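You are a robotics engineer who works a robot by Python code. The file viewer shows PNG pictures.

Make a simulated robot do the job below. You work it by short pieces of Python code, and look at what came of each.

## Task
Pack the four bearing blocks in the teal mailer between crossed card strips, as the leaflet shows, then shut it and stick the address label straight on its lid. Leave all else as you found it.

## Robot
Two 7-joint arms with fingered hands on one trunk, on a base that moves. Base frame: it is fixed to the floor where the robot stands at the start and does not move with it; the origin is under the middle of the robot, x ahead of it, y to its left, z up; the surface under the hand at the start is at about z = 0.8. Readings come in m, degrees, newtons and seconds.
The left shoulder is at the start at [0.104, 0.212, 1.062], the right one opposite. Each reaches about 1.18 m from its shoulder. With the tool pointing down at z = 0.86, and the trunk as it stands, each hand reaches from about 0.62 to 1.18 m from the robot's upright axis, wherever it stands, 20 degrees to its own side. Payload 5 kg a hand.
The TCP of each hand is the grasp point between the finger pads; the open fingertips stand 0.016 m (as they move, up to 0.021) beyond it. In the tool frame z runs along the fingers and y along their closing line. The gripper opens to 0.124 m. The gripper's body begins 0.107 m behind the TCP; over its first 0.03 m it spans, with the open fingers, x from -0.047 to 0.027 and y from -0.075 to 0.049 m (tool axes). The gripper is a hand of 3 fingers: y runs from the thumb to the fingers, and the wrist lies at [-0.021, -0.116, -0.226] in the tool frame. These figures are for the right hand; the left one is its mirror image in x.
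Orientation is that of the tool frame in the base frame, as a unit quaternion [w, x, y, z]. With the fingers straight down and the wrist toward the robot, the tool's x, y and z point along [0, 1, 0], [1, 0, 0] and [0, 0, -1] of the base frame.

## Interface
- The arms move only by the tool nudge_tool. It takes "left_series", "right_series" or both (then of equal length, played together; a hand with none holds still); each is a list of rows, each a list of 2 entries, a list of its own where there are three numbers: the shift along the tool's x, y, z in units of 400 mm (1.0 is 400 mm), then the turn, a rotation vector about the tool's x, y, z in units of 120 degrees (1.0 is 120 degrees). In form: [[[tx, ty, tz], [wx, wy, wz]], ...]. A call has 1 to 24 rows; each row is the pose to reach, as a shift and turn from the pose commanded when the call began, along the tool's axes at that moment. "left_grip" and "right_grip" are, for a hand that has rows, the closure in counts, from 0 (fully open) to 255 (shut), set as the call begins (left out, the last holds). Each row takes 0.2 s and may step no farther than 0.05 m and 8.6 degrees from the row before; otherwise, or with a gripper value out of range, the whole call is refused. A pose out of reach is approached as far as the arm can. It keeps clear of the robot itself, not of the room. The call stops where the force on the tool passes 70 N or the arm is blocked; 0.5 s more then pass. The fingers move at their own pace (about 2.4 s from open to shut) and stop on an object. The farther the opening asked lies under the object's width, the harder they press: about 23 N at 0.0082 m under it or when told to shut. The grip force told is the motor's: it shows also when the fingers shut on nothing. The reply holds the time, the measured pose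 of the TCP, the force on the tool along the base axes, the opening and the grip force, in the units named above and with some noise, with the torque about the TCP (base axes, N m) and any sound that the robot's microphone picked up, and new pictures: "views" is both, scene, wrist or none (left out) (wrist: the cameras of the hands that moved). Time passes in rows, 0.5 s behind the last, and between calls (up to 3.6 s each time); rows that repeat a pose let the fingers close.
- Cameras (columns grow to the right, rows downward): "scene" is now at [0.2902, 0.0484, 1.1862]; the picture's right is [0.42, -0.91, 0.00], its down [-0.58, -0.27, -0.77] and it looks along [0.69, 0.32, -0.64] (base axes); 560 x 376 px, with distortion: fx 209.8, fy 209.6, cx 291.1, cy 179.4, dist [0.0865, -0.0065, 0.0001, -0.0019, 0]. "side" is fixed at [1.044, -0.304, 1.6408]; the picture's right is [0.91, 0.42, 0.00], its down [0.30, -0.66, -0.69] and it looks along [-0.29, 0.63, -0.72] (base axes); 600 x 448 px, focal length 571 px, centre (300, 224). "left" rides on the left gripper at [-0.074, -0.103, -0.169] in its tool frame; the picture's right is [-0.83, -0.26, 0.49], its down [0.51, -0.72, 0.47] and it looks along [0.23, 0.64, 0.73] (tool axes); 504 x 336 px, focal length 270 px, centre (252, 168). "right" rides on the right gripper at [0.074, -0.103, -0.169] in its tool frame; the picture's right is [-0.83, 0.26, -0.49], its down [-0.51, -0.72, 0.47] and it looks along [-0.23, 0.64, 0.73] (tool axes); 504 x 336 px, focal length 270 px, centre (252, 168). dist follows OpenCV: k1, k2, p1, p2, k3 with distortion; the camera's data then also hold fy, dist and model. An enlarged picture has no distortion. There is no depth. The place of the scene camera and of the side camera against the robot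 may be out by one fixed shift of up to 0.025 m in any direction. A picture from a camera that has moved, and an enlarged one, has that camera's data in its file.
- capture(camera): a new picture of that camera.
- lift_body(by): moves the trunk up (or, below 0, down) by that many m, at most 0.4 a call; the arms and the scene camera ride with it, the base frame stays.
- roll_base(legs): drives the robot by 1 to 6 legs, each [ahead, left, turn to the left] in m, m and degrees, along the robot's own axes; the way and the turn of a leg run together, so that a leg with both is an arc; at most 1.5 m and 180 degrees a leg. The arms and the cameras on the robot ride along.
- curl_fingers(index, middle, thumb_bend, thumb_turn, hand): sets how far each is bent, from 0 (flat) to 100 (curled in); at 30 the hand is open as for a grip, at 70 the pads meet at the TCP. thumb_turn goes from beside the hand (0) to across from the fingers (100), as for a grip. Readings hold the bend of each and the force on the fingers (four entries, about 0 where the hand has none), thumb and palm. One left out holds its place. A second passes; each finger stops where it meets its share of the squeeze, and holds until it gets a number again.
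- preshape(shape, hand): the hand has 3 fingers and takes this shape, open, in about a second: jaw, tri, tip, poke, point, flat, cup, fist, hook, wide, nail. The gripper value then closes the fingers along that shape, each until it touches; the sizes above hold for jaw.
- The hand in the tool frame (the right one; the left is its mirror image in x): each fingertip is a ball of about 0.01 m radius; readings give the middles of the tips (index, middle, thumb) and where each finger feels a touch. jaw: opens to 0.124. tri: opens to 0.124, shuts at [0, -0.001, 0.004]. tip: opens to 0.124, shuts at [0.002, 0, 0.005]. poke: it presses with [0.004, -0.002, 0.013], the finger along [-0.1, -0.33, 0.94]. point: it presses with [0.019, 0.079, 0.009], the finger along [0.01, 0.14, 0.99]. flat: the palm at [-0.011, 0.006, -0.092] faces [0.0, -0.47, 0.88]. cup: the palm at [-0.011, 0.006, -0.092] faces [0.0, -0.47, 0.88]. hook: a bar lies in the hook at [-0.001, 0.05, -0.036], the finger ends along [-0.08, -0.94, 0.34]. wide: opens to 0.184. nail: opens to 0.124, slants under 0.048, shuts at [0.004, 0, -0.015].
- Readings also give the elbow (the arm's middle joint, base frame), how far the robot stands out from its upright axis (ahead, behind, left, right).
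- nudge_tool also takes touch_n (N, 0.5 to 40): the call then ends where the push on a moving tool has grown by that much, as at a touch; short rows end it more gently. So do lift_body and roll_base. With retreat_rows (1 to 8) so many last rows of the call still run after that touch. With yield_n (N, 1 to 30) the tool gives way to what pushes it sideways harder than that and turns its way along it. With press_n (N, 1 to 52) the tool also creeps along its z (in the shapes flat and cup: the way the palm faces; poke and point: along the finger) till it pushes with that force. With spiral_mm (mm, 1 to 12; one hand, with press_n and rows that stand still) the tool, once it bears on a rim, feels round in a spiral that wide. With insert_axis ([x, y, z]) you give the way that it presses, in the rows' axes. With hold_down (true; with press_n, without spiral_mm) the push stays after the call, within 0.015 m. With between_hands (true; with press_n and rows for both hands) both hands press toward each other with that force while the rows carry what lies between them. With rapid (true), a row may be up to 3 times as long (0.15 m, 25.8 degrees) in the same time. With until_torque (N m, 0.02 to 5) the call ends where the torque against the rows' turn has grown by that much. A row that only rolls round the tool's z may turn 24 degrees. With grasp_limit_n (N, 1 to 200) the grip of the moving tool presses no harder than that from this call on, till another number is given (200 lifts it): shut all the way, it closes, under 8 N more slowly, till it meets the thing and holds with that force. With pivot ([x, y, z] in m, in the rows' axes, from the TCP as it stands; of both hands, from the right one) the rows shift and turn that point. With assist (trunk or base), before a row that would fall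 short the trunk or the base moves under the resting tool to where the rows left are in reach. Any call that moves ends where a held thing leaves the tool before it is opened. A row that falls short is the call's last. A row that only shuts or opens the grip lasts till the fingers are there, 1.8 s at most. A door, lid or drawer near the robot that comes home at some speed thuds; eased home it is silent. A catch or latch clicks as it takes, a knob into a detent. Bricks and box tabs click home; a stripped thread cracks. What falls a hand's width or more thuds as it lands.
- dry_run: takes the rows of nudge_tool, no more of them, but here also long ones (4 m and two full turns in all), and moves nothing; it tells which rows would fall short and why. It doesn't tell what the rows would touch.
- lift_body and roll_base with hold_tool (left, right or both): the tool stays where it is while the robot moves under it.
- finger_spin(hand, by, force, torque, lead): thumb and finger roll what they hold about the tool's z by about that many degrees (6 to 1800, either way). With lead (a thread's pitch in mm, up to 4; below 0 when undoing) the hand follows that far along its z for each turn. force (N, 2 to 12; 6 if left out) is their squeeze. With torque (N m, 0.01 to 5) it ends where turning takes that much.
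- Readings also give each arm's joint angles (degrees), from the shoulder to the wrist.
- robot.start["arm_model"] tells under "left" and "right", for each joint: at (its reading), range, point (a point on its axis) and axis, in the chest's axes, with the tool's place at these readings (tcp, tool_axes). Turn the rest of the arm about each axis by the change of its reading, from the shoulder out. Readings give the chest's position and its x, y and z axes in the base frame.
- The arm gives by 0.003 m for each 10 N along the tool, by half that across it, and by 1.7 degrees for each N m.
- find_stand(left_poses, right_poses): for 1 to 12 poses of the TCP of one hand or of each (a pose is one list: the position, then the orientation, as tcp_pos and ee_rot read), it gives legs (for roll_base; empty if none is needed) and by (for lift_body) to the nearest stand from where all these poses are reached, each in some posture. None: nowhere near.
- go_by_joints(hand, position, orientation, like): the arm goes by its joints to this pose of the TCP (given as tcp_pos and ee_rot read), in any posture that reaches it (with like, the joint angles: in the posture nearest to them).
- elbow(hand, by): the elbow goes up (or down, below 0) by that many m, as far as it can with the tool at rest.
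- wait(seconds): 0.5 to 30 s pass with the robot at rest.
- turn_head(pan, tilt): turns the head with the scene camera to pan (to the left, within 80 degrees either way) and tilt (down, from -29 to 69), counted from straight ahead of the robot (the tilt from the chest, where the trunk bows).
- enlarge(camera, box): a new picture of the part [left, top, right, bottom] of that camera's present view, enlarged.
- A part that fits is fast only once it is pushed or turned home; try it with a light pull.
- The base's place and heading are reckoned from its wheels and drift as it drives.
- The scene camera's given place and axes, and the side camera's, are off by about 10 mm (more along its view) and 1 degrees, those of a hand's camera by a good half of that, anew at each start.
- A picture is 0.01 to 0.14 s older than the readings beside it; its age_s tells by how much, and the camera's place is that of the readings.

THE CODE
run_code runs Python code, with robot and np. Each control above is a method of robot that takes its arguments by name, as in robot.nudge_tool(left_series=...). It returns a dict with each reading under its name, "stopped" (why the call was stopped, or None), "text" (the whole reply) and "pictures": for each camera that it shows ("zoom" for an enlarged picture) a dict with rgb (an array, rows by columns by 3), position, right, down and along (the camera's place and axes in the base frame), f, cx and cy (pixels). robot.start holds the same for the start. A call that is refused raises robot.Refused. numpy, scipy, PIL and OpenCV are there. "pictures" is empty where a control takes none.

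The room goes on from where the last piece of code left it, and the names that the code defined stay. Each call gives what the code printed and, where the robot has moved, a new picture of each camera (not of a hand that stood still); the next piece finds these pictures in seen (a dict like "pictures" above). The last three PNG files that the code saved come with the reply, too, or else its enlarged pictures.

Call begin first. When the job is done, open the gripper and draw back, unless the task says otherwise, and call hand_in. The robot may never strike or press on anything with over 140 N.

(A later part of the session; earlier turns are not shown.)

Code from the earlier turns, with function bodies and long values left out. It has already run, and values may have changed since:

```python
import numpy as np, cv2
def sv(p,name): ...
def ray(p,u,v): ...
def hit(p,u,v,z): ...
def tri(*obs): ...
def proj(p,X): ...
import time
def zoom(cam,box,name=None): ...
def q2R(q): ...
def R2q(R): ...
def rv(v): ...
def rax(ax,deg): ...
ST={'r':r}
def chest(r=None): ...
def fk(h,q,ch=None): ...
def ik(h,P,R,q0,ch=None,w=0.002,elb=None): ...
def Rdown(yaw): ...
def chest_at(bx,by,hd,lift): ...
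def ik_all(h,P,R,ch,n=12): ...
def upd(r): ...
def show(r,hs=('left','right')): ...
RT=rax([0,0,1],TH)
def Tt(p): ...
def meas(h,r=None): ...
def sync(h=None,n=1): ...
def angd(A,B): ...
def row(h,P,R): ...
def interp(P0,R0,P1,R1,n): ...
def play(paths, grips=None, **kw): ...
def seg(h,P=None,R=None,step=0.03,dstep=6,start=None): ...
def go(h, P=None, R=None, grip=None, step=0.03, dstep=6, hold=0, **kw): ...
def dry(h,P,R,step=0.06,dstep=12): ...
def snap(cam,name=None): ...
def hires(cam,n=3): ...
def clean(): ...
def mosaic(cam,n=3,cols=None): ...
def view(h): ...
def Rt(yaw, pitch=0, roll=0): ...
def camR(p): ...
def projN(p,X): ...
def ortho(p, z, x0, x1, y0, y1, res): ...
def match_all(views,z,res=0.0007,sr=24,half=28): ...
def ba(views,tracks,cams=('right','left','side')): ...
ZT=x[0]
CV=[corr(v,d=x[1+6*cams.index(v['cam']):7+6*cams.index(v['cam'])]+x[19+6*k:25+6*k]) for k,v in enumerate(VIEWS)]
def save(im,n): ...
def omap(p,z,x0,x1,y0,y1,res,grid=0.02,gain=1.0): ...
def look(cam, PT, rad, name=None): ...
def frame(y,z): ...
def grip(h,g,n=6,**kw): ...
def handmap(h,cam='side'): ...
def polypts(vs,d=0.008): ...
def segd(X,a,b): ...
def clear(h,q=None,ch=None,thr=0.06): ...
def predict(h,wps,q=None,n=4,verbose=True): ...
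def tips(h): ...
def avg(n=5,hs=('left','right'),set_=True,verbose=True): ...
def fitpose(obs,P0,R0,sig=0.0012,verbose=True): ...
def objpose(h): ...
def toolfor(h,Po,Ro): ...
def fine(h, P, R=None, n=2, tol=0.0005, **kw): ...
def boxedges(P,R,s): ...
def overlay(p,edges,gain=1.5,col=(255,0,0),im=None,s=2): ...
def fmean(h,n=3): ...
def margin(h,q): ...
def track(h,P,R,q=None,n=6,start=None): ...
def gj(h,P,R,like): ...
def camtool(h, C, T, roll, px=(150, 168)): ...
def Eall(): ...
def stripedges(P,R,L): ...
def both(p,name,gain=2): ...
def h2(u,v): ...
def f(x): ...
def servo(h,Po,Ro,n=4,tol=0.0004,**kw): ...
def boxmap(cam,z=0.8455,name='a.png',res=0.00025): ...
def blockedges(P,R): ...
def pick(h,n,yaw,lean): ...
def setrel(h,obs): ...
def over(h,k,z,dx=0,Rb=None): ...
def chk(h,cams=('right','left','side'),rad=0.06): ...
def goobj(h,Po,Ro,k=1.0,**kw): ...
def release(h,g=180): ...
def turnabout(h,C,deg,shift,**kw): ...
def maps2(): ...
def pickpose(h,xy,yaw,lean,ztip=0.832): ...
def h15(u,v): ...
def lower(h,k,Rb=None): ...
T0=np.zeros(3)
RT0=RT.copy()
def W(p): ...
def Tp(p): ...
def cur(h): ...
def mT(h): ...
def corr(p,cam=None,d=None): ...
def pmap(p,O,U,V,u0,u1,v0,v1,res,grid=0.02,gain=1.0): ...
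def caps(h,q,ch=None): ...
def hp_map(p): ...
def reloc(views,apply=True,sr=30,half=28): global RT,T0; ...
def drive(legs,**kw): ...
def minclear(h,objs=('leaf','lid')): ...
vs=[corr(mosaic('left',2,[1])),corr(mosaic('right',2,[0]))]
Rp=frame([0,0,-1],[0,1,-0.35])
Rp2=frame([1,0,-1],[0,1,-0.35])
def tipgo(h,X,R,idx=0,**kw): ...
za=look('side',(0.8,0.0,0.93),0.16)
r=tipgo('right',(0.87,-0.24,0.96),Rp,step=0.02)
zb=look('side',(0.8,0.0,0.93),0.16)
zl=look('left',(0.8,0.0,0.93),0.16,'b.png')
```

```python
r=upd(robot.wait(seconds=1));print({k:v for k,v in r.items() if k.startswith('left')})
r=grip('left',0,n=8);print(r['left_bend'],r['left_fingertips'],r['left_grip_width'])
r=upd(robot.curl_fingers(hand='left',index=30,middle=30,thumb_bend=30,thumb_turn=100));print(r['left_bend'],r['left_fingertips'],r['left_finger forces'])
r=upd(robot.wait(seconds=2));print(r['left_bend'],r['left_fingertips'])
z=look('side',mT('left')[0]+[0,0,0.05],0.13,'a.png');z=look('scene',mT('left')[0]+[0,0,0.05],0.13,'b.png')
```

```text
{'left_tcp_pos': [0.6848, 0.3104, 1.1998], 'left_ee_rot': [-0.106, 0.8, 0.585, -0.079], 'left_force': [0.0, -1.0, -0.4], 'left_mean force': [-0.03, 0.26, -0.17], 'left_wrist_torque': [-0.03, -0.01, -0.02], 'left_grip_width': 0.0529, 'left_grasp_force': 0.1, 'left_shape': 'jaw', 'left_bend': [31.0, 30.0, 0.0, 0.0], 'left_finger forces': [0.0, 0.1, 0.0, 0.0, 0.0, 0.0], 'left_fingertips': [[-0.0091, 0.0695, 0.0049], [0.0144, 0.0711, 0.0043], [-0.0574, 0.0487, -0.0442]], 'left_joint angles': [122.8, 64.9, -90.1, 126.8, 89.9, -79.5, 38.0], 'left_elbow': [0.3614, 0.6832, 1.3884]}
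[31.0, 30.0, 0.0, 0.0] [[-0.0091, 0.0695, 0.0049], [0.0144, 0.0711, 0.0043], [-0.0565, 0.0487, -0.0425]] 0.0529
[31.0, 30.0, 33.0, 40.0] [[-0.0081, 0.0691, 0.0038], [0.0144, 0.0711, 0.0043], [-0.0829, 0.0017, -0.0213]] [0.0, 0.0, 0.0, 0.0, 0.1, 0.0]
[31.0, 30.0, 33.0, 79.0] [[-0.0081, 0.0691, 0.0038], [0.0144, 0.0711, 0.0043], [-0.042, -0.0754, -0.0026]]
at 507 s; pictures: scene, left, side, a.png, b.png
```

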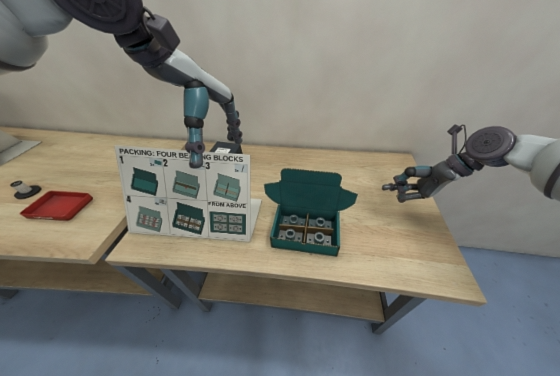

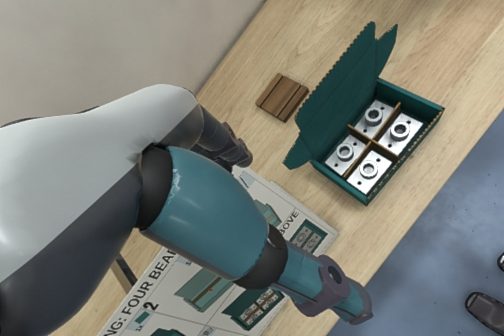

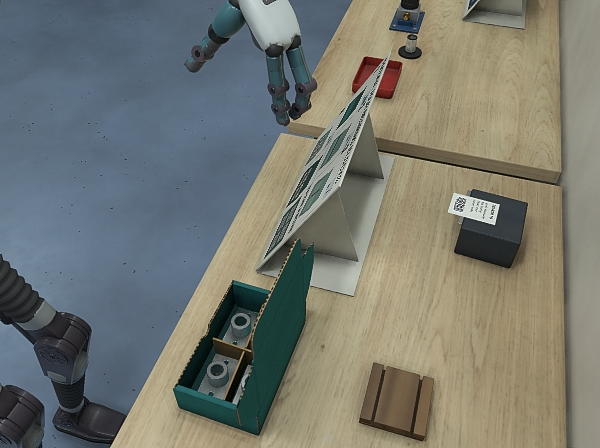

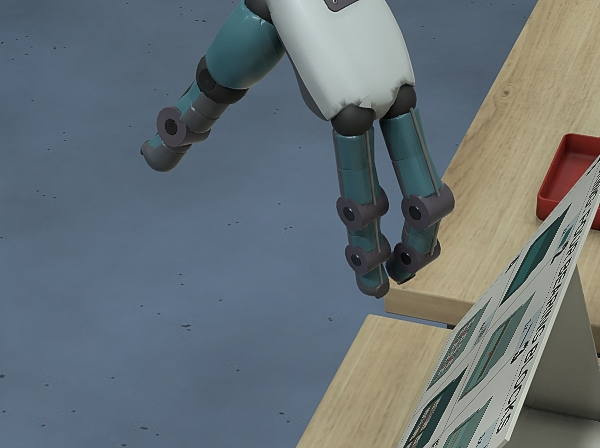

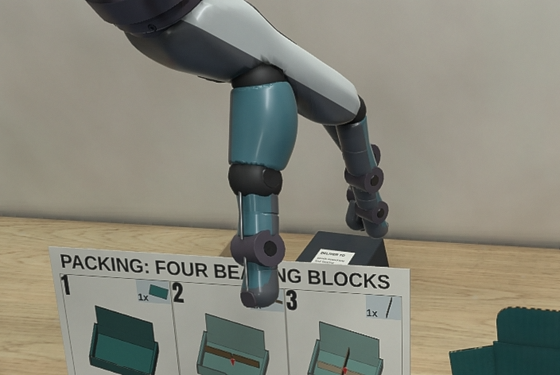

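```python
upd(robot.wait(seconds=1.5));r=upd(robot.preshape(shape='jaw',hand='left'));r=grip('left',190,n=8);print(r['left_bend'],r['left_fingertips'])
def old(p):
    q=dict(p);q['position']=W(RT0.T@p['position'])
    for k in('right','down','along'):q[k]=RT@RT0.T@p[k]
    return q
D=dict(hx=0.0655,hz=0.8655,L=0.1275,cw=0.096,fw=0.091,fl=0.056,rim=0.8625)
WING=[(0.004,0.0),(0.006,0.011),(0.016,0.025),(0.028,0.036),(0.043,0.046),(0.058,0.052),(0.105,0.052),(0.123,0.0)]
def mailer(bx,by,yaw,lid=0,wr=0,wl=0,fl=0):
    # lid: degrees closed from upright; wings and flap: degrees folded inward
    Rb=rax([0,0,1],yaw);O=np.array([bx,by,0.]);B=lambda p:O+Rb@np.array(p,float)
    t=np.radians(lid);s=Rb@np.array([-np.sin(t),0,np.cos(t)]);n=Rb@np.array([-np.cos(t),0,-np.sin(t)]);y=Rb@np.array([0,1.,0]);H=B([D['hx'],0,D['hz']])
    M=dict(H=H,s=s,n=n,y=y,B=B)
    M['lid']=[H+y*D['cw'],H+y*D['cw']+s*D['L'],H-y*D['cw']+s*D['L'],H-y*D['cw']]
    for k,sg,a_ in(('wr',-1,wr),('wl',1,wl)):
        d=sg*y*np.cos(np.radians(a_))+n*np.sin(np.radians(a_));M[k]=[H+sg*y*D['cw']+s*u+d*w_ for u,w_ in WING];M[k+'d']=d
    d=s*np.cos(np.radians(fl))+n*np.sin(np.radians(fl));F=H+s*D['L'];fw,l=D['fw'],D['fl'];M['fd']=d
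    M['flap']=[F+y*a_+d*b_ for a_,b_ in((fw,0),(fw,l-0.018),(fw-0.005,l-0.005),(fw-0.018,l),(-fw+0.018,l),(-fw+0.005,l-0.005),(-fw,l-0.018),(-fw,0))]
    M['rimo']=[B([a_,b_,D['rim']]) for a_,b_ in((-0.0666,0.11),(0.0666,0.11),(0.0666,-0.11),(-0.0666,-0.11))]
    M['rimi']=[B([a_,b_,D['rim']]) for a_,b_ in((-0.0636,0.1014),(0.0636,0.1014),(0.0636,-0.1014),(-0.0636,-0.1014))]
    M['bot']=[B([a_,b_,ZT]) for a_,b_ in((-0.0666,0.11),(0.0666,0.11),(0.0666,-0.11),(-0.0666,-0.11))]
    return M
def medges(M,keys=('lid','wr','wl','flap','rimo','rimi','bot')):
    return [(M[k][i],M[k][(i+1)%len(M[k])]) for k in keys for i in range(len(M[k]))]
def crop(p,X,rad):
    uv=proj(p,W(X));s=int(rad/((W(X)-p['position'])@p['along'])*p['f']);u0=int(max(0,uv[0]-s));v0=int(max(0,uv[1]-s))
    q=dict(p);q['rgb']=p['rgb'][v0:v0+2*s,u0:u0+2*s];q['cx']=p['cx']-u0;q['cy']=p['cy']-v0;return q
M0=mailer(0.766,0.0074,0)
for k,n in((7,'a'),(2,'b'),(10,'c')): save(overlay(crop(old(CV[k]),(0.79,0.007,0.93),0.18),medges(M0),gain=1.6,s=1.6),n+'.png')
```

```text
[60.0, 60.0, 60.0, 100.0] [[-0.0082, 0.0255, 0.0046], [0.0159, 0.0263, 0.0051], [-0.0002, -0.0259, 0.004]]
at 513 s; pictures: scene, left, side, a.png, b.png, c.png
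```

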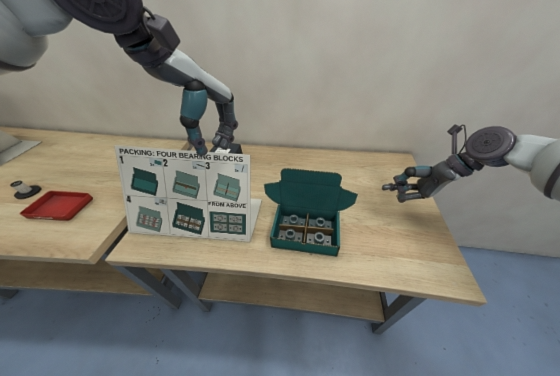

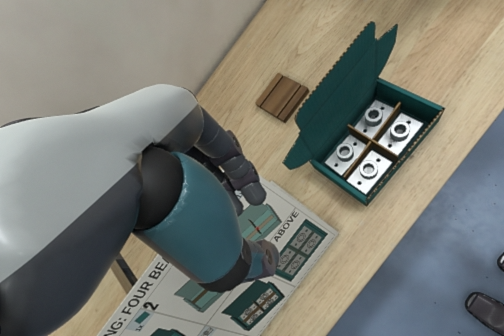

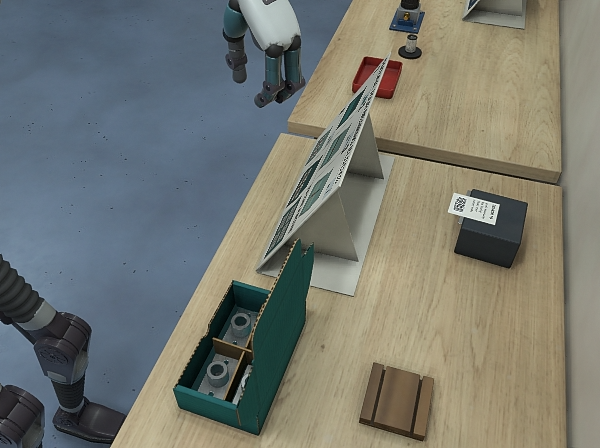

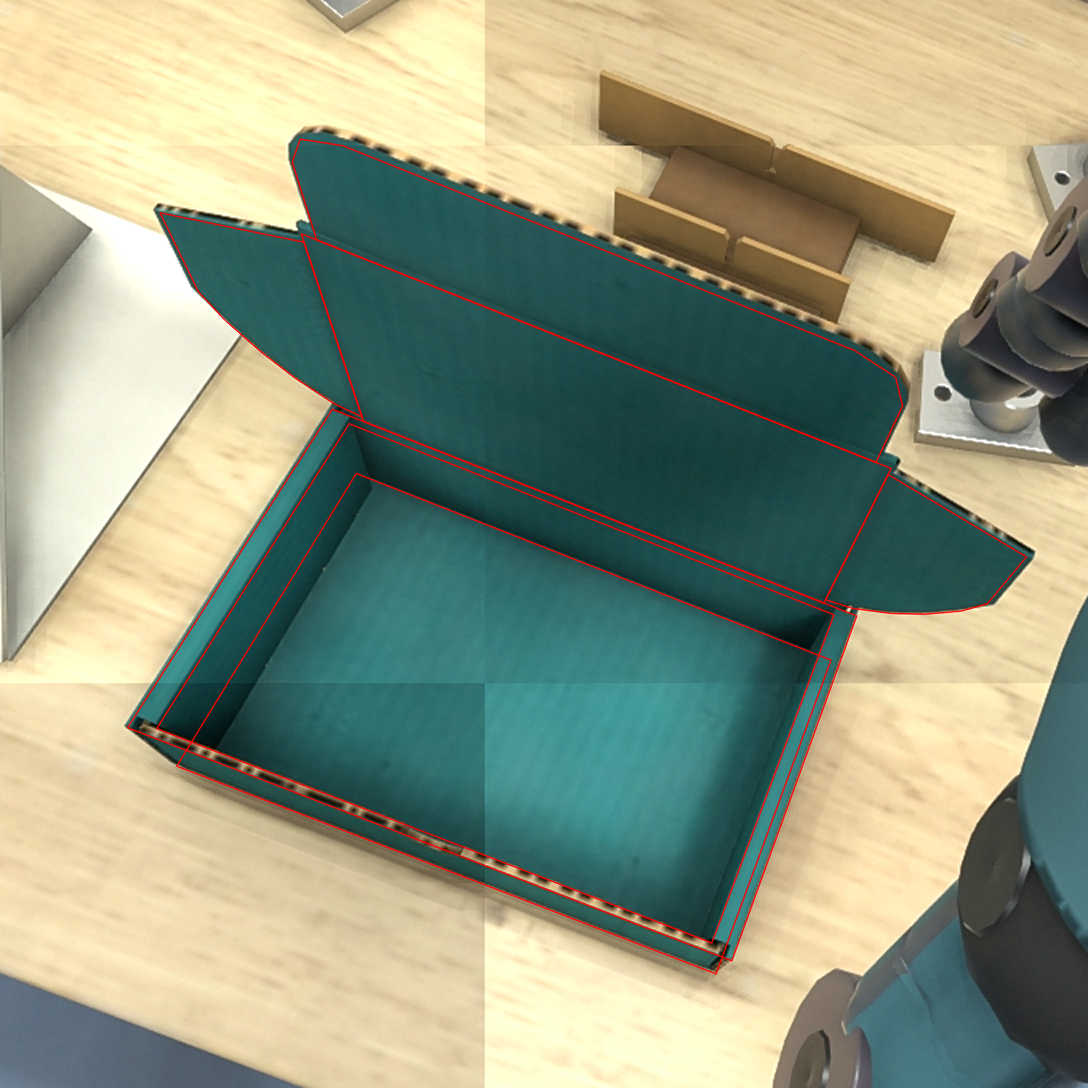

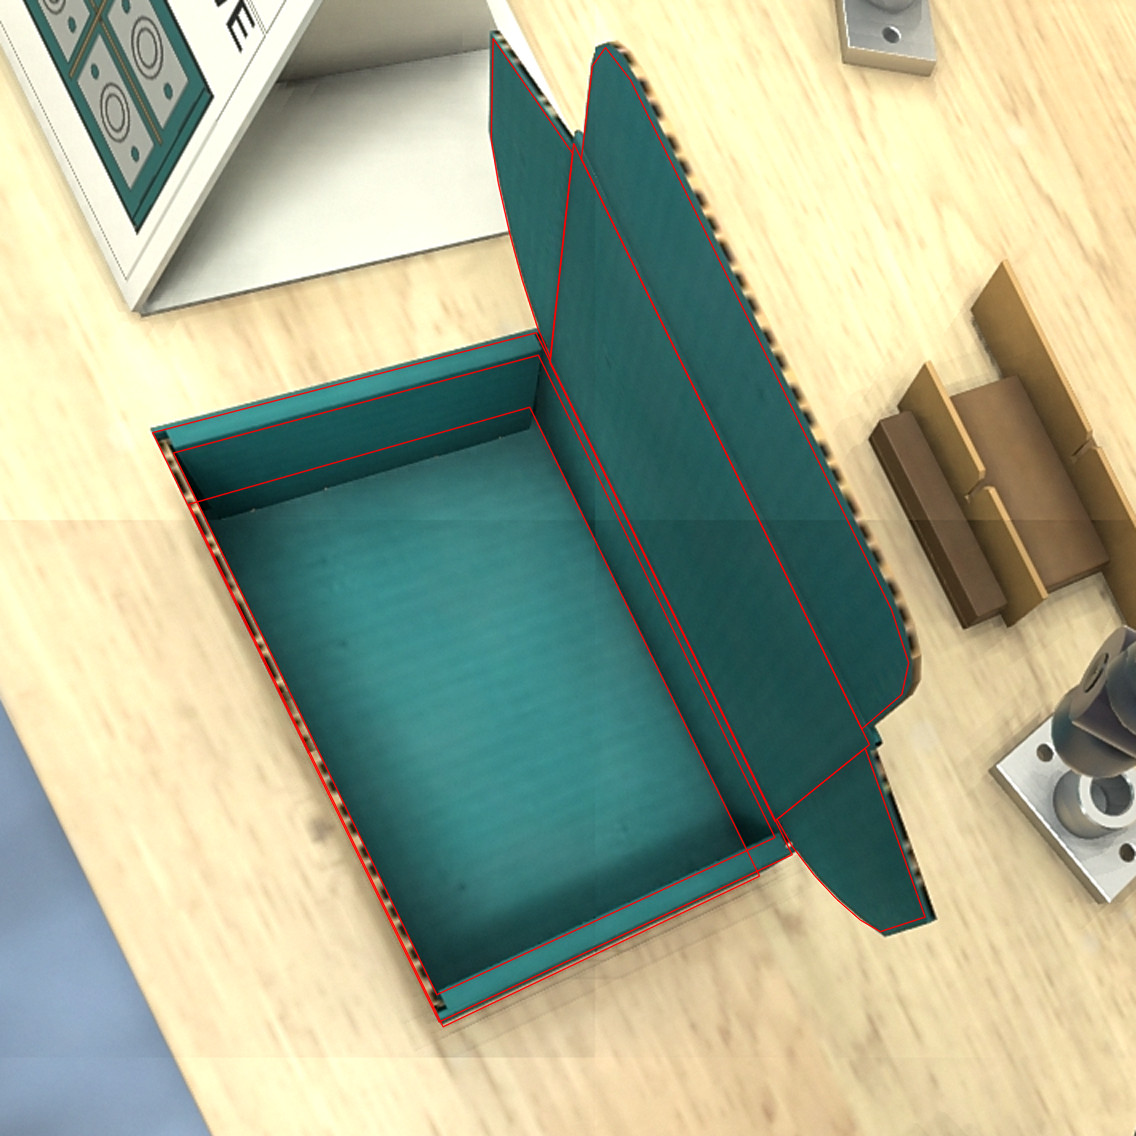

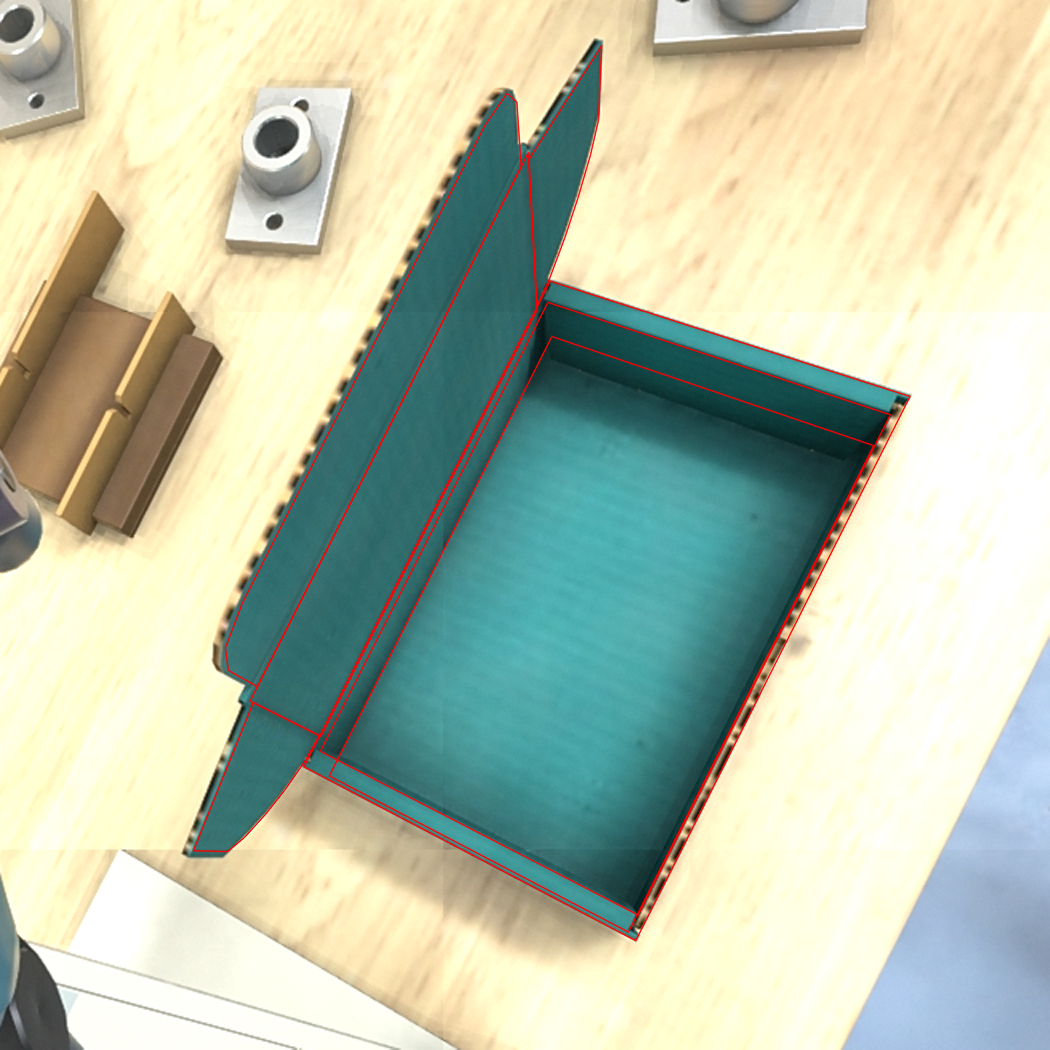

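```python
D.update(hx=0.0663,L=0.129,rim=0.863)
from scipy.optimize import minimize
def masks(p):
    im=cv2.GaussianBlur(p['rgb'],(0,0),1.0);hsv=cv2.cvtColor(im,cv2.COLOR_RGB2HSV_FULL).astype(float);Hh=hsv[...,0]*360/256;S=hsv[...,1]/255;V=hsv[...,2]
    teal=(Hh>155)&(Hh<186)&(S>0.4)&(V>12)
    bg=(Hh>25)&(Hh<70)&(S<0.5)&(V>85)
    bg=cv2.morphologyEx(bg.astype(np.uint8),cv2.MORPH_OPEN,np.ones((7,7),np.uint8))>0
    return teal,bg
def silh(p,M,ss=2):
    h_,w_=p['rgb'].shape[:2];m=np.zeros((h_*ss,w_*ss),np.uint8)
    def poly(P):
        uv,dz=projN(p,np.array(P)@RT.T+T0);cv2.fillConvexPoly(m,cv2.convexHull(((uv*ss-0.5)*16).astype(np.int32)),255,cv2.LINE_8,4)
    poly(M['rimo']+M['bot'])
    for k in('lid','wr','wl','flap'):
        P=np.array(M[k]);n=np.cross(P[1]-P[0],P[len(P)//2+1]-P[0]);n=n/np.linalg.norm(n)*0.0012;poly(np.vstack([P+n,P-n]))
    return cv2.resize(m,(w_,h_),interpolation=cv2.INTER_AREA)/255.
MS=dict(bx=0.7625,by=0.0058,yaw=-2.3,lid=0,wr=0,wl=0,fl=0)
def fitm(ps,free=('bx','by','yaw','lid','wr','wl','fl'),init=None,show_=True):
    st=dict(MS);st.update(init or {});ms=[masks(p) for p in ps];sc=np.array([0.003 if k in('bx','by') else 1.0 if k=='yaw' else 2 if k=='lid' else 6 for k in free])
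    x0=np.array([st[k] for k in free],float)
    def cost(x):
        s=dict(st);s.update(zip(free,x0+x*sc));M=mailer(**s);c_=0
        for p,(t,b_) in zip(ps,ms):
            m=silh(p,M);px=(np.linalg.norm(W(M['H'])-p['position'])/p['f']*1000)**2;c_+=((t*(1-m)).sum()+(b_*m).sum())*px
        return c_+2*(x**2).sum()
    x=np.zeros(len(free))
    for it in range(2):
        s=minimize(cost,x,method='Nelder-Mead',options=dict(initial_simplex=np.vstack([x,x+np.eye(len(free))*(1.0 if it==0 else 0.4)]),xatol=0.02,fatol=1,maxfev=500));x=s.x
    st.update(zip(free,x0+x*sc));MS.update({k:float(v) for k,v in st.items()});print({k:round(v,4 if k in('bx','by') else 1) for k,v in MS.items()},round(s.fun))
    if show_:
        ims=[overlay(p,medges(mailer(**MS)),gain=1.7,s=1.3) for p in ps];hh=max(i.shape[0] for i in ims)
        save(np.hstack([np.pad(i,((0,hh-i.shape[0]),(0,0),(0,0))) for i in ims]),'a.png')
def looks(cams,rad=0.17):
    c_=np.array([MS['bx']+0.02,MS['by'],0.92 if MS['lid']<45 else 0.87]);return [look(k,c_,rad) for k in cams]
t0=time.time();ps_=looks(('left','side'));fitm(ps_);print(time.time()-t0)
```

```text
{'bx': 0.7634, 'by': 0.0067, 'yaw': -2.5, 'lid': 2.4, 'wr': -0.6, 'wl': -0.8, 'fl': -0.5} 454
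4.907036781311035
at 513 s; pictures: a.png
```

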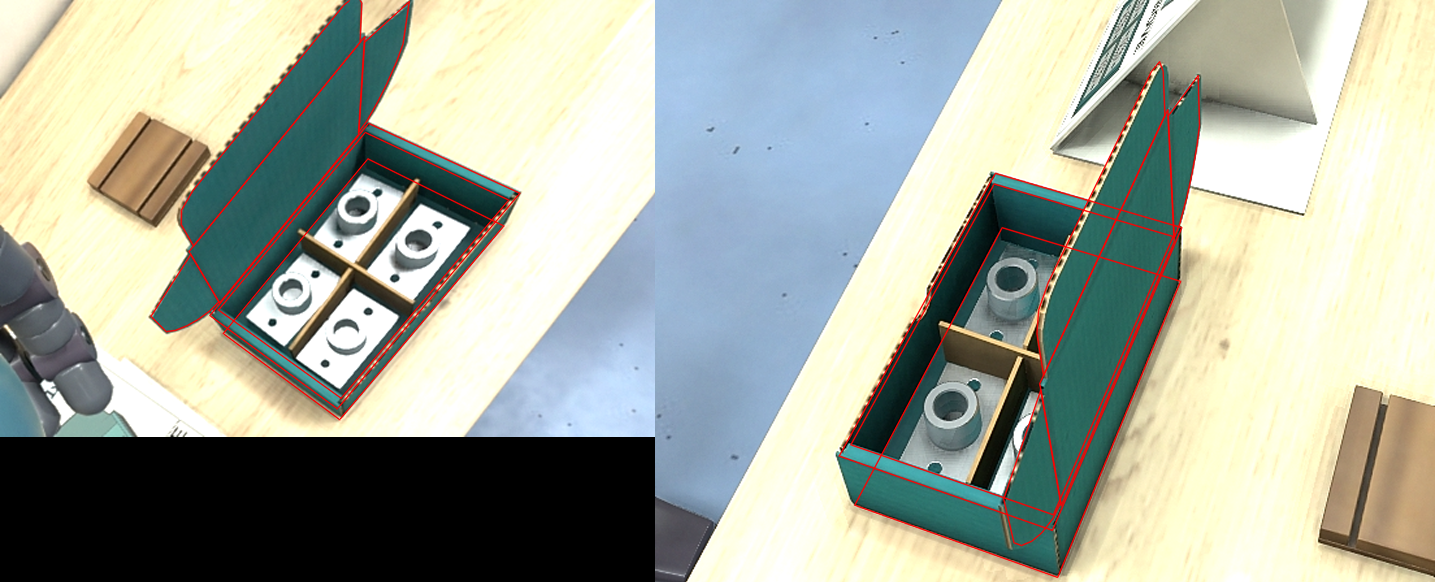

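```python
M=mailer(**MS);Rg=frame(-M['n'],-M['s']);Pg=M['H']+M['s']*(0.117+0.0045)+M['y']*(-0.022)
predict('left',[(Pg+M['s']*0.12,Rg),(Pg,Rg)]);print(dry('left',Pg+M['s']*0.12,Rg))
r=go('left',Pg+M['s']*0.13+[-0.02,0.05,0.03],Rg,grip=180);r=go('left',Pg+M['s']*0.1,Rg,step=0.02)
r=go('left',Pg,Rg,step=0.008,touch_n=3);show(r,['left']);print((tips('left')-M['H'])@np.column_stack([M['n'],M['y'],M['s']]))
if not r['stopped']:
    r=grip('left',255,n=8,grasp_limit_n=22);show(r,['left'])
ps_=looks(('left','side'));fitm(ps_)
```

```text
[ 0.819 -0.018  1.107] err 0.000 0.0 [113.  33. -95. 121.  53. -83.  89.] elb [0.64 0.45 1.36] []
[ 0.824 -0.018  0.987] err 0.000 0.0 [ 104.   32. -102.  118.   41.  -79.   93.] elb [0.64 0.44 1.29] [(0.007, 'palm', 'lid'), (0.035, 'thumb', 'lid')]
every row is in reach
left fingertips at the last pose, as now bent (base frame): [[0.838, 0.081, 1.102], [0.837, 0.105, 1.102], [0.787, 0.085, 1.101]]
stopped: None t 520.9
left pos [0.8176, 0.0856, 0.9853] F [-0.8, -0.1, -1.1] T [-0.02, 0.03, 0.03] w 0.0357 gf 0.1 ff [0.1, 0.0, 0.1, 0.0, 0.0, 0.0] q [106.0, 32.0, -103.0, 119.0, 41.0, -78.0, 94.0] elb [0.5814, 0.5165, 1.2963]
[[-0.0259 -0.0313  0.1155]
 [-0.0265 -0.0075  0.1152]
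 [ 0.0295 -0.0235  0.1158]]
stopped: None t 523.9
left pos [0.8191, 0.0876, 0.9859] F [0.6, 0.0, 0.0] T [-0.03, -0.05, 0.0] w 0.0001 gf 22.2 ff [14.3, 6.4, 0.1, 0.1, 20.2, 0.0] q [106.0, 32.0, -103.0, 119.0, 41.0, -78.0, 94.0] elb [0.5814, 0.5165, 1.2963]
  | left_touch: [[-0.0077, 0.0003, 0.0046], [0.0151, -0.0004, 0.0045], [0.0, -0.0021, 0.0025]]
{'bx': 0.7639, 'by': 0.0067, 'yaw': -3.0, 'lid': 4.3, 'wr': 0.5, 'wl': 1.3, 'fl': -0.3} 244
at 524 s; pictures: scene, left, side, a.png
```

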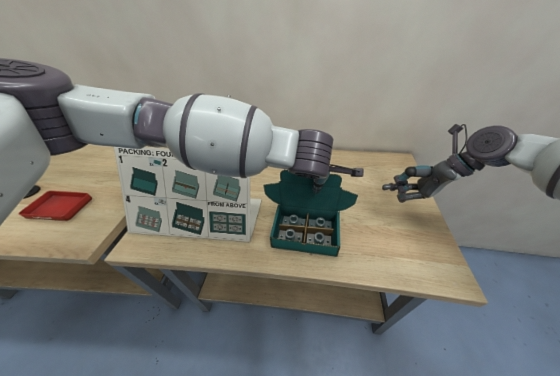

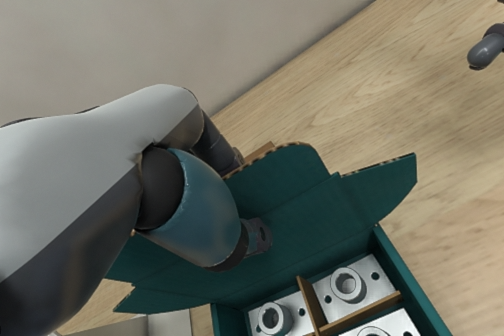

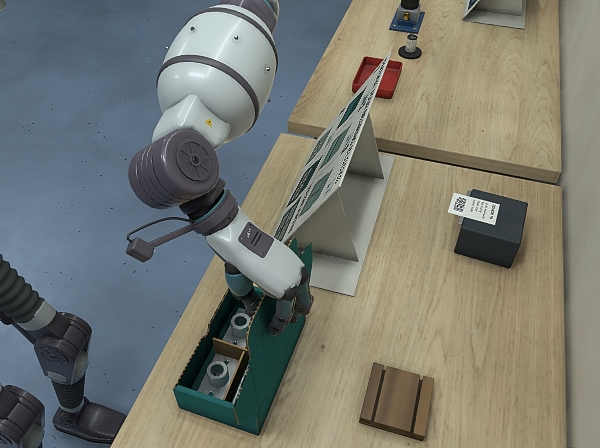

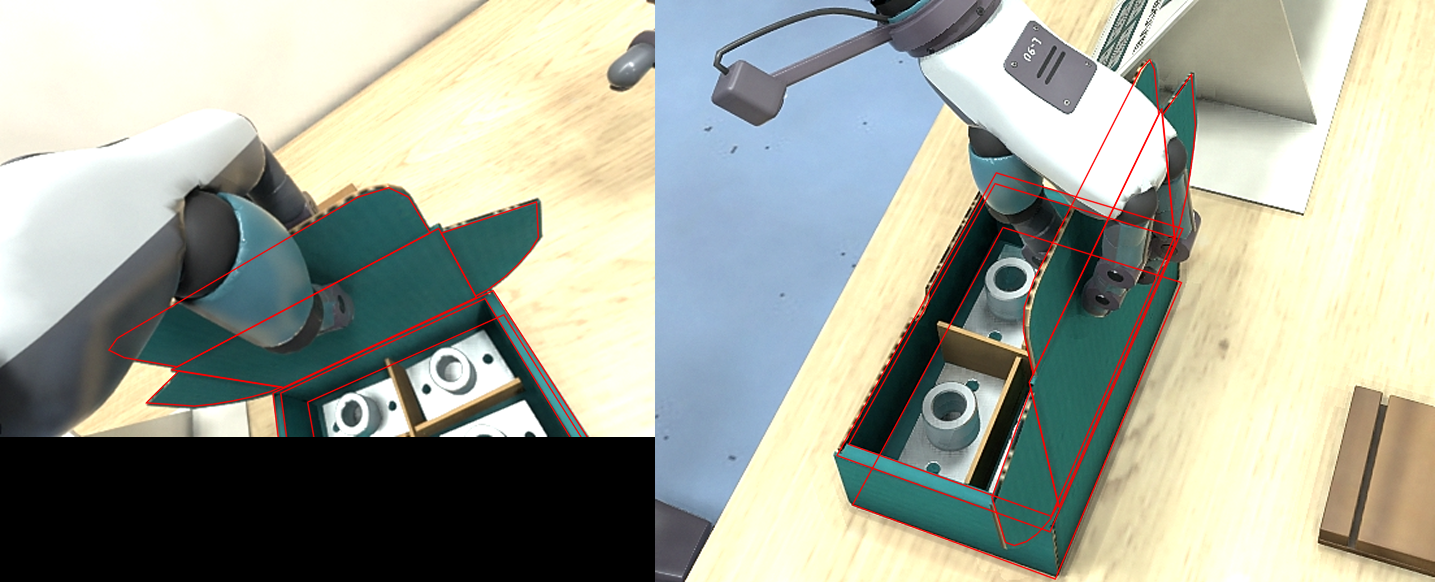

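```python
def wingpt(M,sg,th,w_=0.038,s_=0.08,gap=0.0115):
    t=np.radians(th);d=sg*M['y']*np.cos(t)+M['n']*np.sin(t);o=-M['n']*np.cos(t)+sg*M['y']*np.sin(t)
    return M['H']+sg*M['y']*D['cw']+M['s']*s_+d*w_+o*gap
def tippath(h,pts,Rs,idx=0):
    t=np.array(ST['r'][h+'_fingertips'][idx]);return [(W(np.array(X)-R@t),RT@R) for X,R in zip(pts,Rs)]
M=mailer(**MS)
def Rw(th): return rax([0,0,1],-np.interp(th,[60,135],[0,25]))@Rp
r=tipgo('right',wingpt(M,-1,0,gap=0.025),Rp,step=0.015)
ths=np.arange(-5,51,5.)
r=play({'right':tippath('right',[wingpt(M,-1,t) for t in ths],[Rw(t) for t in ths])});show(r);print(fmean('right'),fmean('left'))
ps_=looks(('left','side'));fitm(ps_,init=dict(wr=50))
```

```text
stopped: None t 528.8
left pos [0.8177, 0.0876, 0.9868] F [-2.2, 1.5, 0.8] T [-0.02, 0.03, -0.12] w 0.0001 gf 22.2 ff [11.0, 10.0, 0.1, 0.1, 23.5, 0.0] q [106.0, 32.0, -103.0, 119.0, 41.0, -78.0, 93.0] elb [0.582, 0.5167, 1.2974]
right pos [0.7987, -0.0265, 0.9464] F [3.5, -2.6, 1.5] T [-0.03, -0.04, -0.05] w 0.0 gf 0.0 ff [3.6, 0.0, 0.0, 0.0, 0.0, 0.0] q [95.0, 62.0, -98.0, 110.0, 104.0, -49.0, 128.0] elb [0.5519, -0.5461, 1.2604]
  | left_touch: [[-0.0091, -0.0025, 0.0035], [0.0177, 0.0011, 0.005], [-0.0001, -0.0038, 0.0042]]
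  | right_touch: [[-0.0027, 0.003, 0.014], -, -]
(array([ 2.302 , -1.4386, -0.3333]), array([-0.01  , -0.0256, -0.01  ])) (array([-1.79  ,  1.2384, -0.2   ]), array([ 0.0298, -0.0038, -0.0833]))
{'bx': 0.7529, 'by': 0.0167, 'yaw': -10.6, 'lid': -2.5, 'wr': 26.3, 'wl': 1.2, 'fl': -0.2} 492
at 532 s; pictures: scene, right, side, a.png
```

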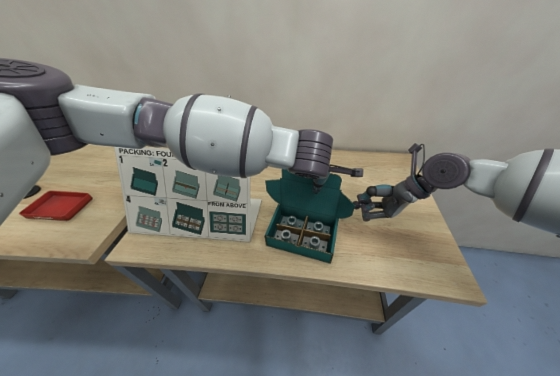

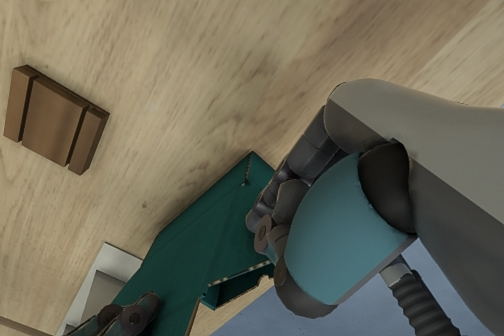

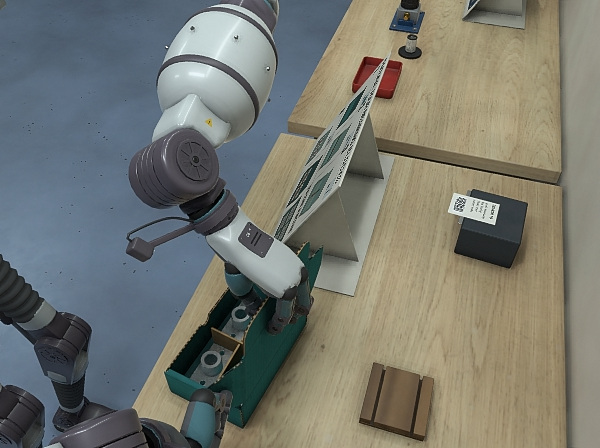

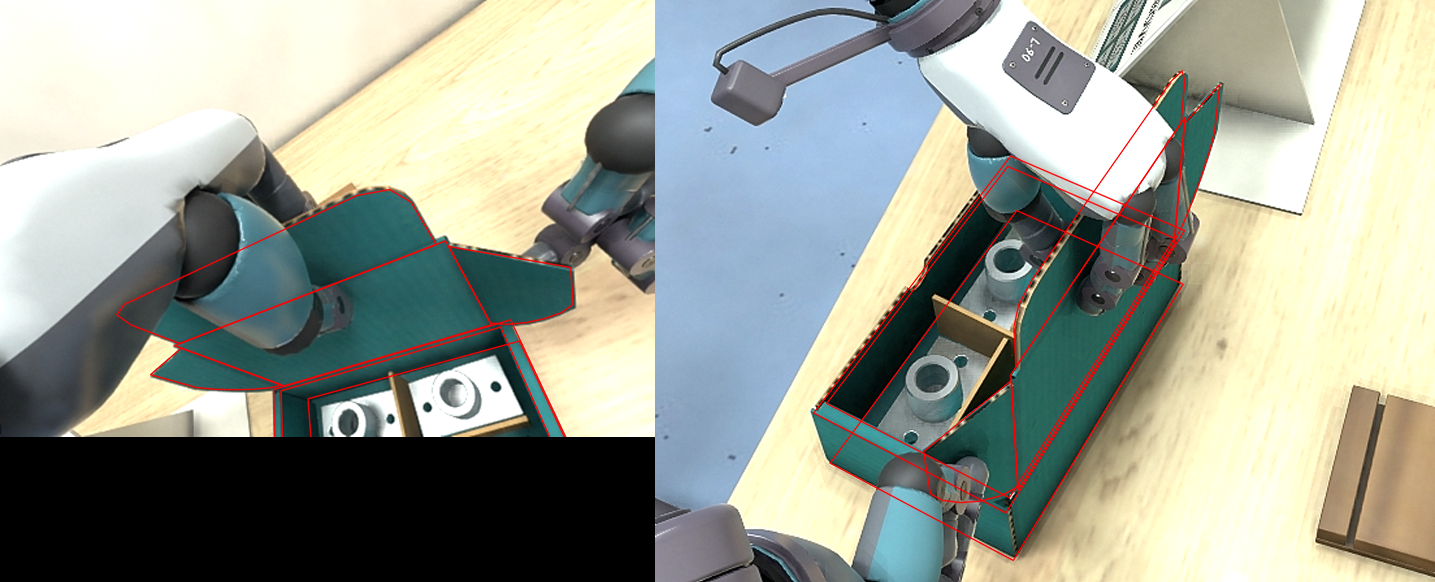

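```python
M=mailer(**MS)
r=tipgo('right',wingpt(M,-1,-5,gap=0.02),Rp,step=0.006)
ps_=looks(('left','side'));fitm(ps_,init=dict(wr=10),show_=False)
for i in range(5):
    Pc,Rc=cur('left');r=go('left',Pc+[0,0,-0.002],hold=2);F=Tt(r['left_mean force']);print(mT('left')[0],F.round(1),r['left_finger forces'],r['left_fingertips'])
    if F[2]>13:break
ps_=looks(('left','side'));fitm(ps_)
```

```text
{'bx': 0.753, 'by': 0.0168, 'yaw': -10.8, 'lid': -2.7, 'wr': 11.0, 'wl': 1.7, 'fl': 0.1} 282
[ 0.8225 -0.0175  0.9862] [-0.3  0.4  1.6] [11.7, 10.8, 0.0, 0.0, 22.8, 0.0] [[-0.0072, 0.0053, 0.0042], [0.0147, 0.008, 0.0051], [0.0019, -0.0113, 0.003]]
[ 0.8222 -0.0175  0.986 ] [-0.3  0.6  6.6] [11.9, 11.0, 0.0, 0.0, 23.7, 0.0] [[-0.0072, 0.0053, 0.0042], [0.0147, 0.008, 0.0051], [0.0019, -0.0113, 0.003]]
[ 0.8227 -0.0175  0.9857] [ 0.  -1.3 10.2] [12.7, 11.5, 0.0, 0.1, 24.7, 0.0] [[-0.0072, 0.0053, 0.0042], [0.0147, 0.008, 0.0051], [0.0019, -0.0113, 0.003]]
[ 0.8225 -0.0186  0.9853] [ 0.2  0.5 14.9] [13.0, 11.7, 0.0, 0.0, 25.6, 0.1] [[-0.0072, 0.0053, 0.0042], [0.0152, 0.0089, 0.0035], [0.0019, -0.0113, 0.003]]
{'bx': 0.7528, 'by': 0.0168, 'yaw': -10.7, 'lid': -3.0, 'wr': 10.8, 'wl': 1.7, 'fl': 0.3} 279
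at 536 s; pictures: scene, right, side, a.png
```

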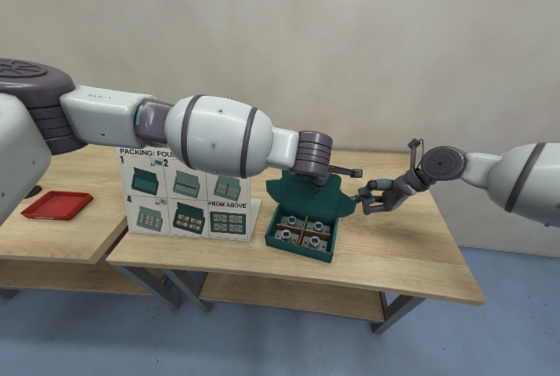

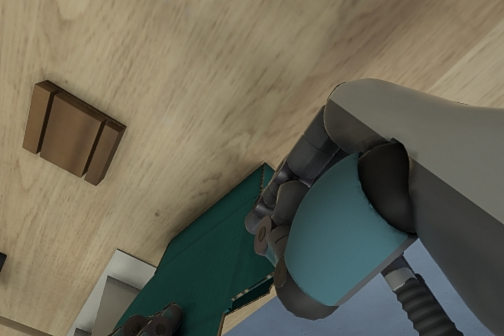

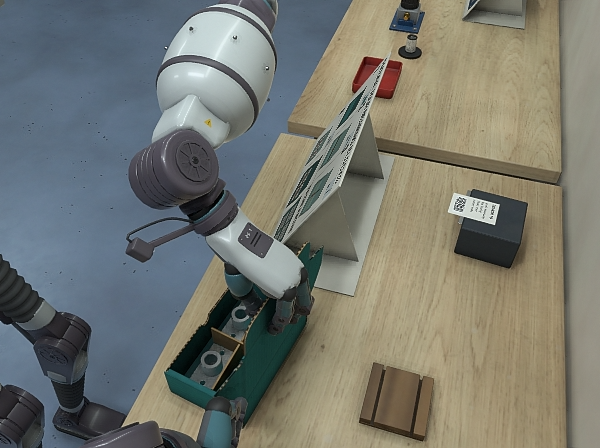

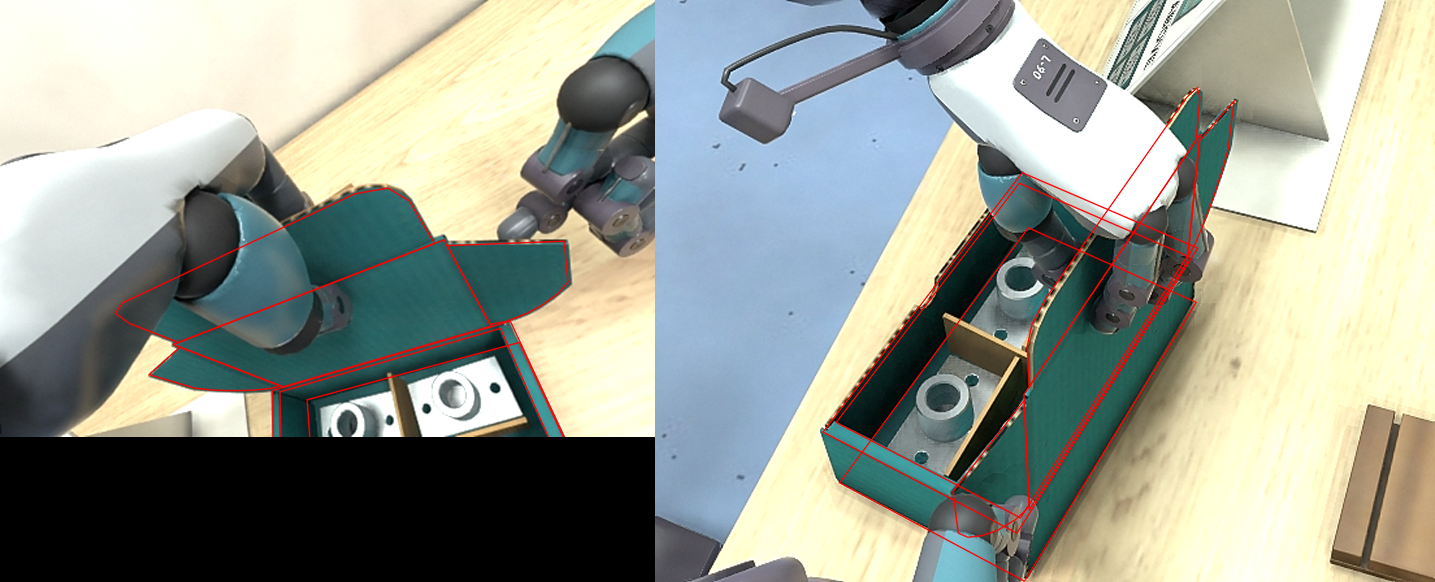

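```python
M=mailer(**MS)
def Rw(th): return rax([0,0,1],MS['yaw']*0.5-np.interp(th,[60,135],[0,20]))@Rp
ths=np.arange(0,66,5.)
r=play({'right':tippath('right',[wingpt(M,-1,t,w_=0.04) for t in ths]+[wingpt(M,-1,65,w_=0.04)]*2,[Rw(t) for t in ths]+[Rw(65)]*2)});show(r);print(Tt(r['right_mean force']))
ps_=looks(('left','side'));fitm(ps_,init=dict(wr=60))
```

```text
stopped: None t 540.5
left pos [0.8169, 0.0866, 0.9853] F [0.0, 1.2, 14.4] T [-0.01, 0.05, -0.19] w 0.0001 gf 22.2 ff [12.1, 12.4, 0.1, 0.0, 25.4, 0.0] q [106.0, 32.0, -103.0, 118.0, 40.0, -78.0, 94.0] elb [0.5803, 0.5194, 1.2992]
right pos [0.7675, -0.0175, 0.9493] F [0.0, -0.6, -0.1] T [-0.01, -0.02, 0.03] w 0.0 gf 0.1 ff [1.4, 0.0, 0.0, 0.0, 0.1, 0.0] q [96.0, 64.0, -101.0, 118.0, 95.0, -44.0, 143.0] elb [0.5351, -0.5575, 1.267]
  | left_touch: [[-0.0062, -0.0012, 0.0044], [0.0159, 0.002, 0.0041], [-0.0006, -0.0033, 0.0044]]
  | right_touch: [[-0.0034, 0.0056, 0.0132], -, -]
[-0.0259 -1.3779  0.34  ]
{'bx': 0.7526, 'by': 0.0169, 'yaw': -10.5, 'lid': -3.2, 'wr': 66.1, 'wl': 1.2, 'fl': 0.3} 293
at 541 s; pictures: scene, right, side, a.png
```

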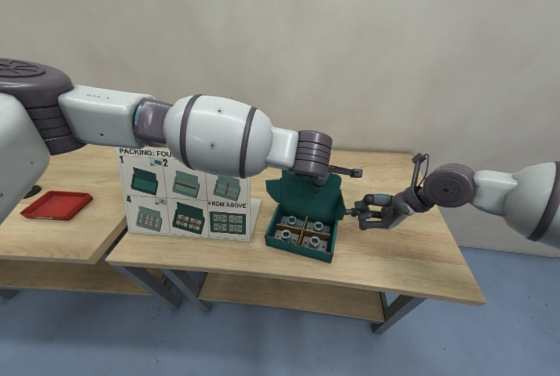

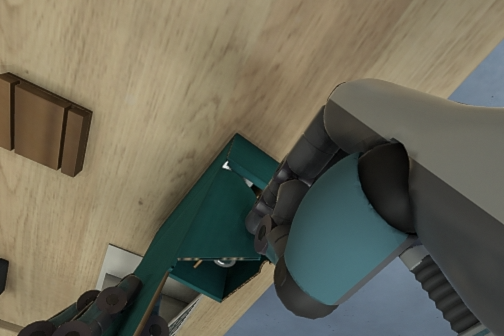

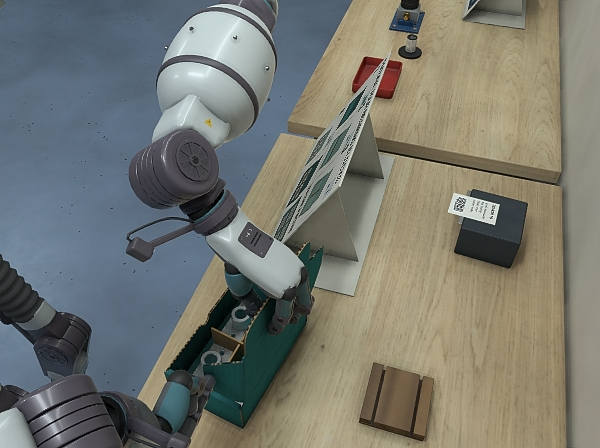

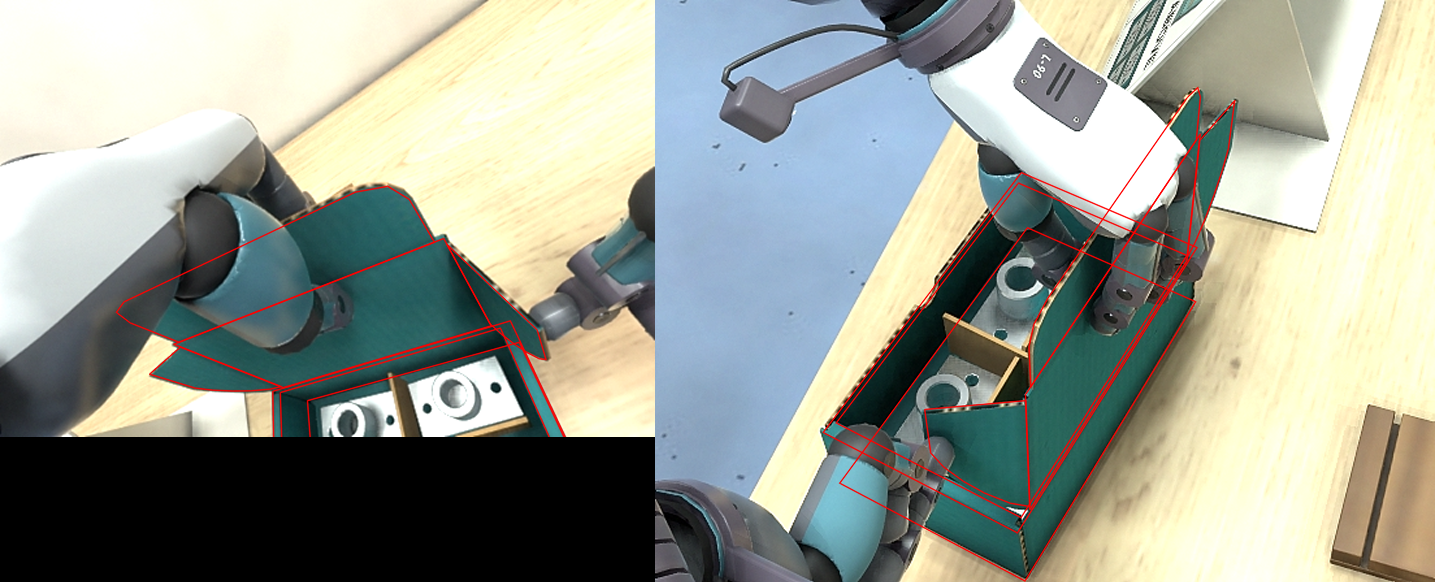

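```python
def fold(h,sg,t0,t1,Rf,back=35,w_=0.038,s_=0.08):
    M=mailer(**MS);ths=list(np.linspace(t0,t1,max(2,int(abs(t1-t0)/5)+1)))+[t1]*3
    r=play({h:tippath(h,[wingpt(M,sg,t,w_,s_) for t in ths],[Rf(t) for t in ths])});print('push',Tt(r[h+'_mean force']).round(1),r[h+'_finger forces'])
    if back:
        ths=np.linspace(t1-5,t1-back,int(back/6)+1)
        r=play({h:tippath(h,[wingpt(M,sg,t,w_,s_,gap=0.0115+0.006*i/len(ths)) for i,t in enumerate(ths)],[Rf(t) for t in ths])})
    return r
r=fold('right',-1,70,105,Rw,back=40)
ps_=looks(('left','side'));fitm(ps_,init=dict(wr=85),show_=False)
upd(robot.wait(seconds=10))
ps_=looks(('left','side'));fitm(ps_)
```

```text
push [ 0.3 -2.1 -0.5] [1.7, 0.0, 0.0, 0.0, 0.0, 0.0]
{'bx': 0.7526, 'by': 0.0169, 'yaw': -10.4, 'lid': -3.6, 'wr': 65.7, 'wl': 0.5, 'fl': 1.7} 333
{'bx': 0.7524, 'by': 0.0169, 'yaw': -10.4, 'lid': -3.6, 'wr': 65.3, 'wl': 0.7, 'fl': 1.1} 268
at 555 s; pictures: scene, right, side, a.png
```

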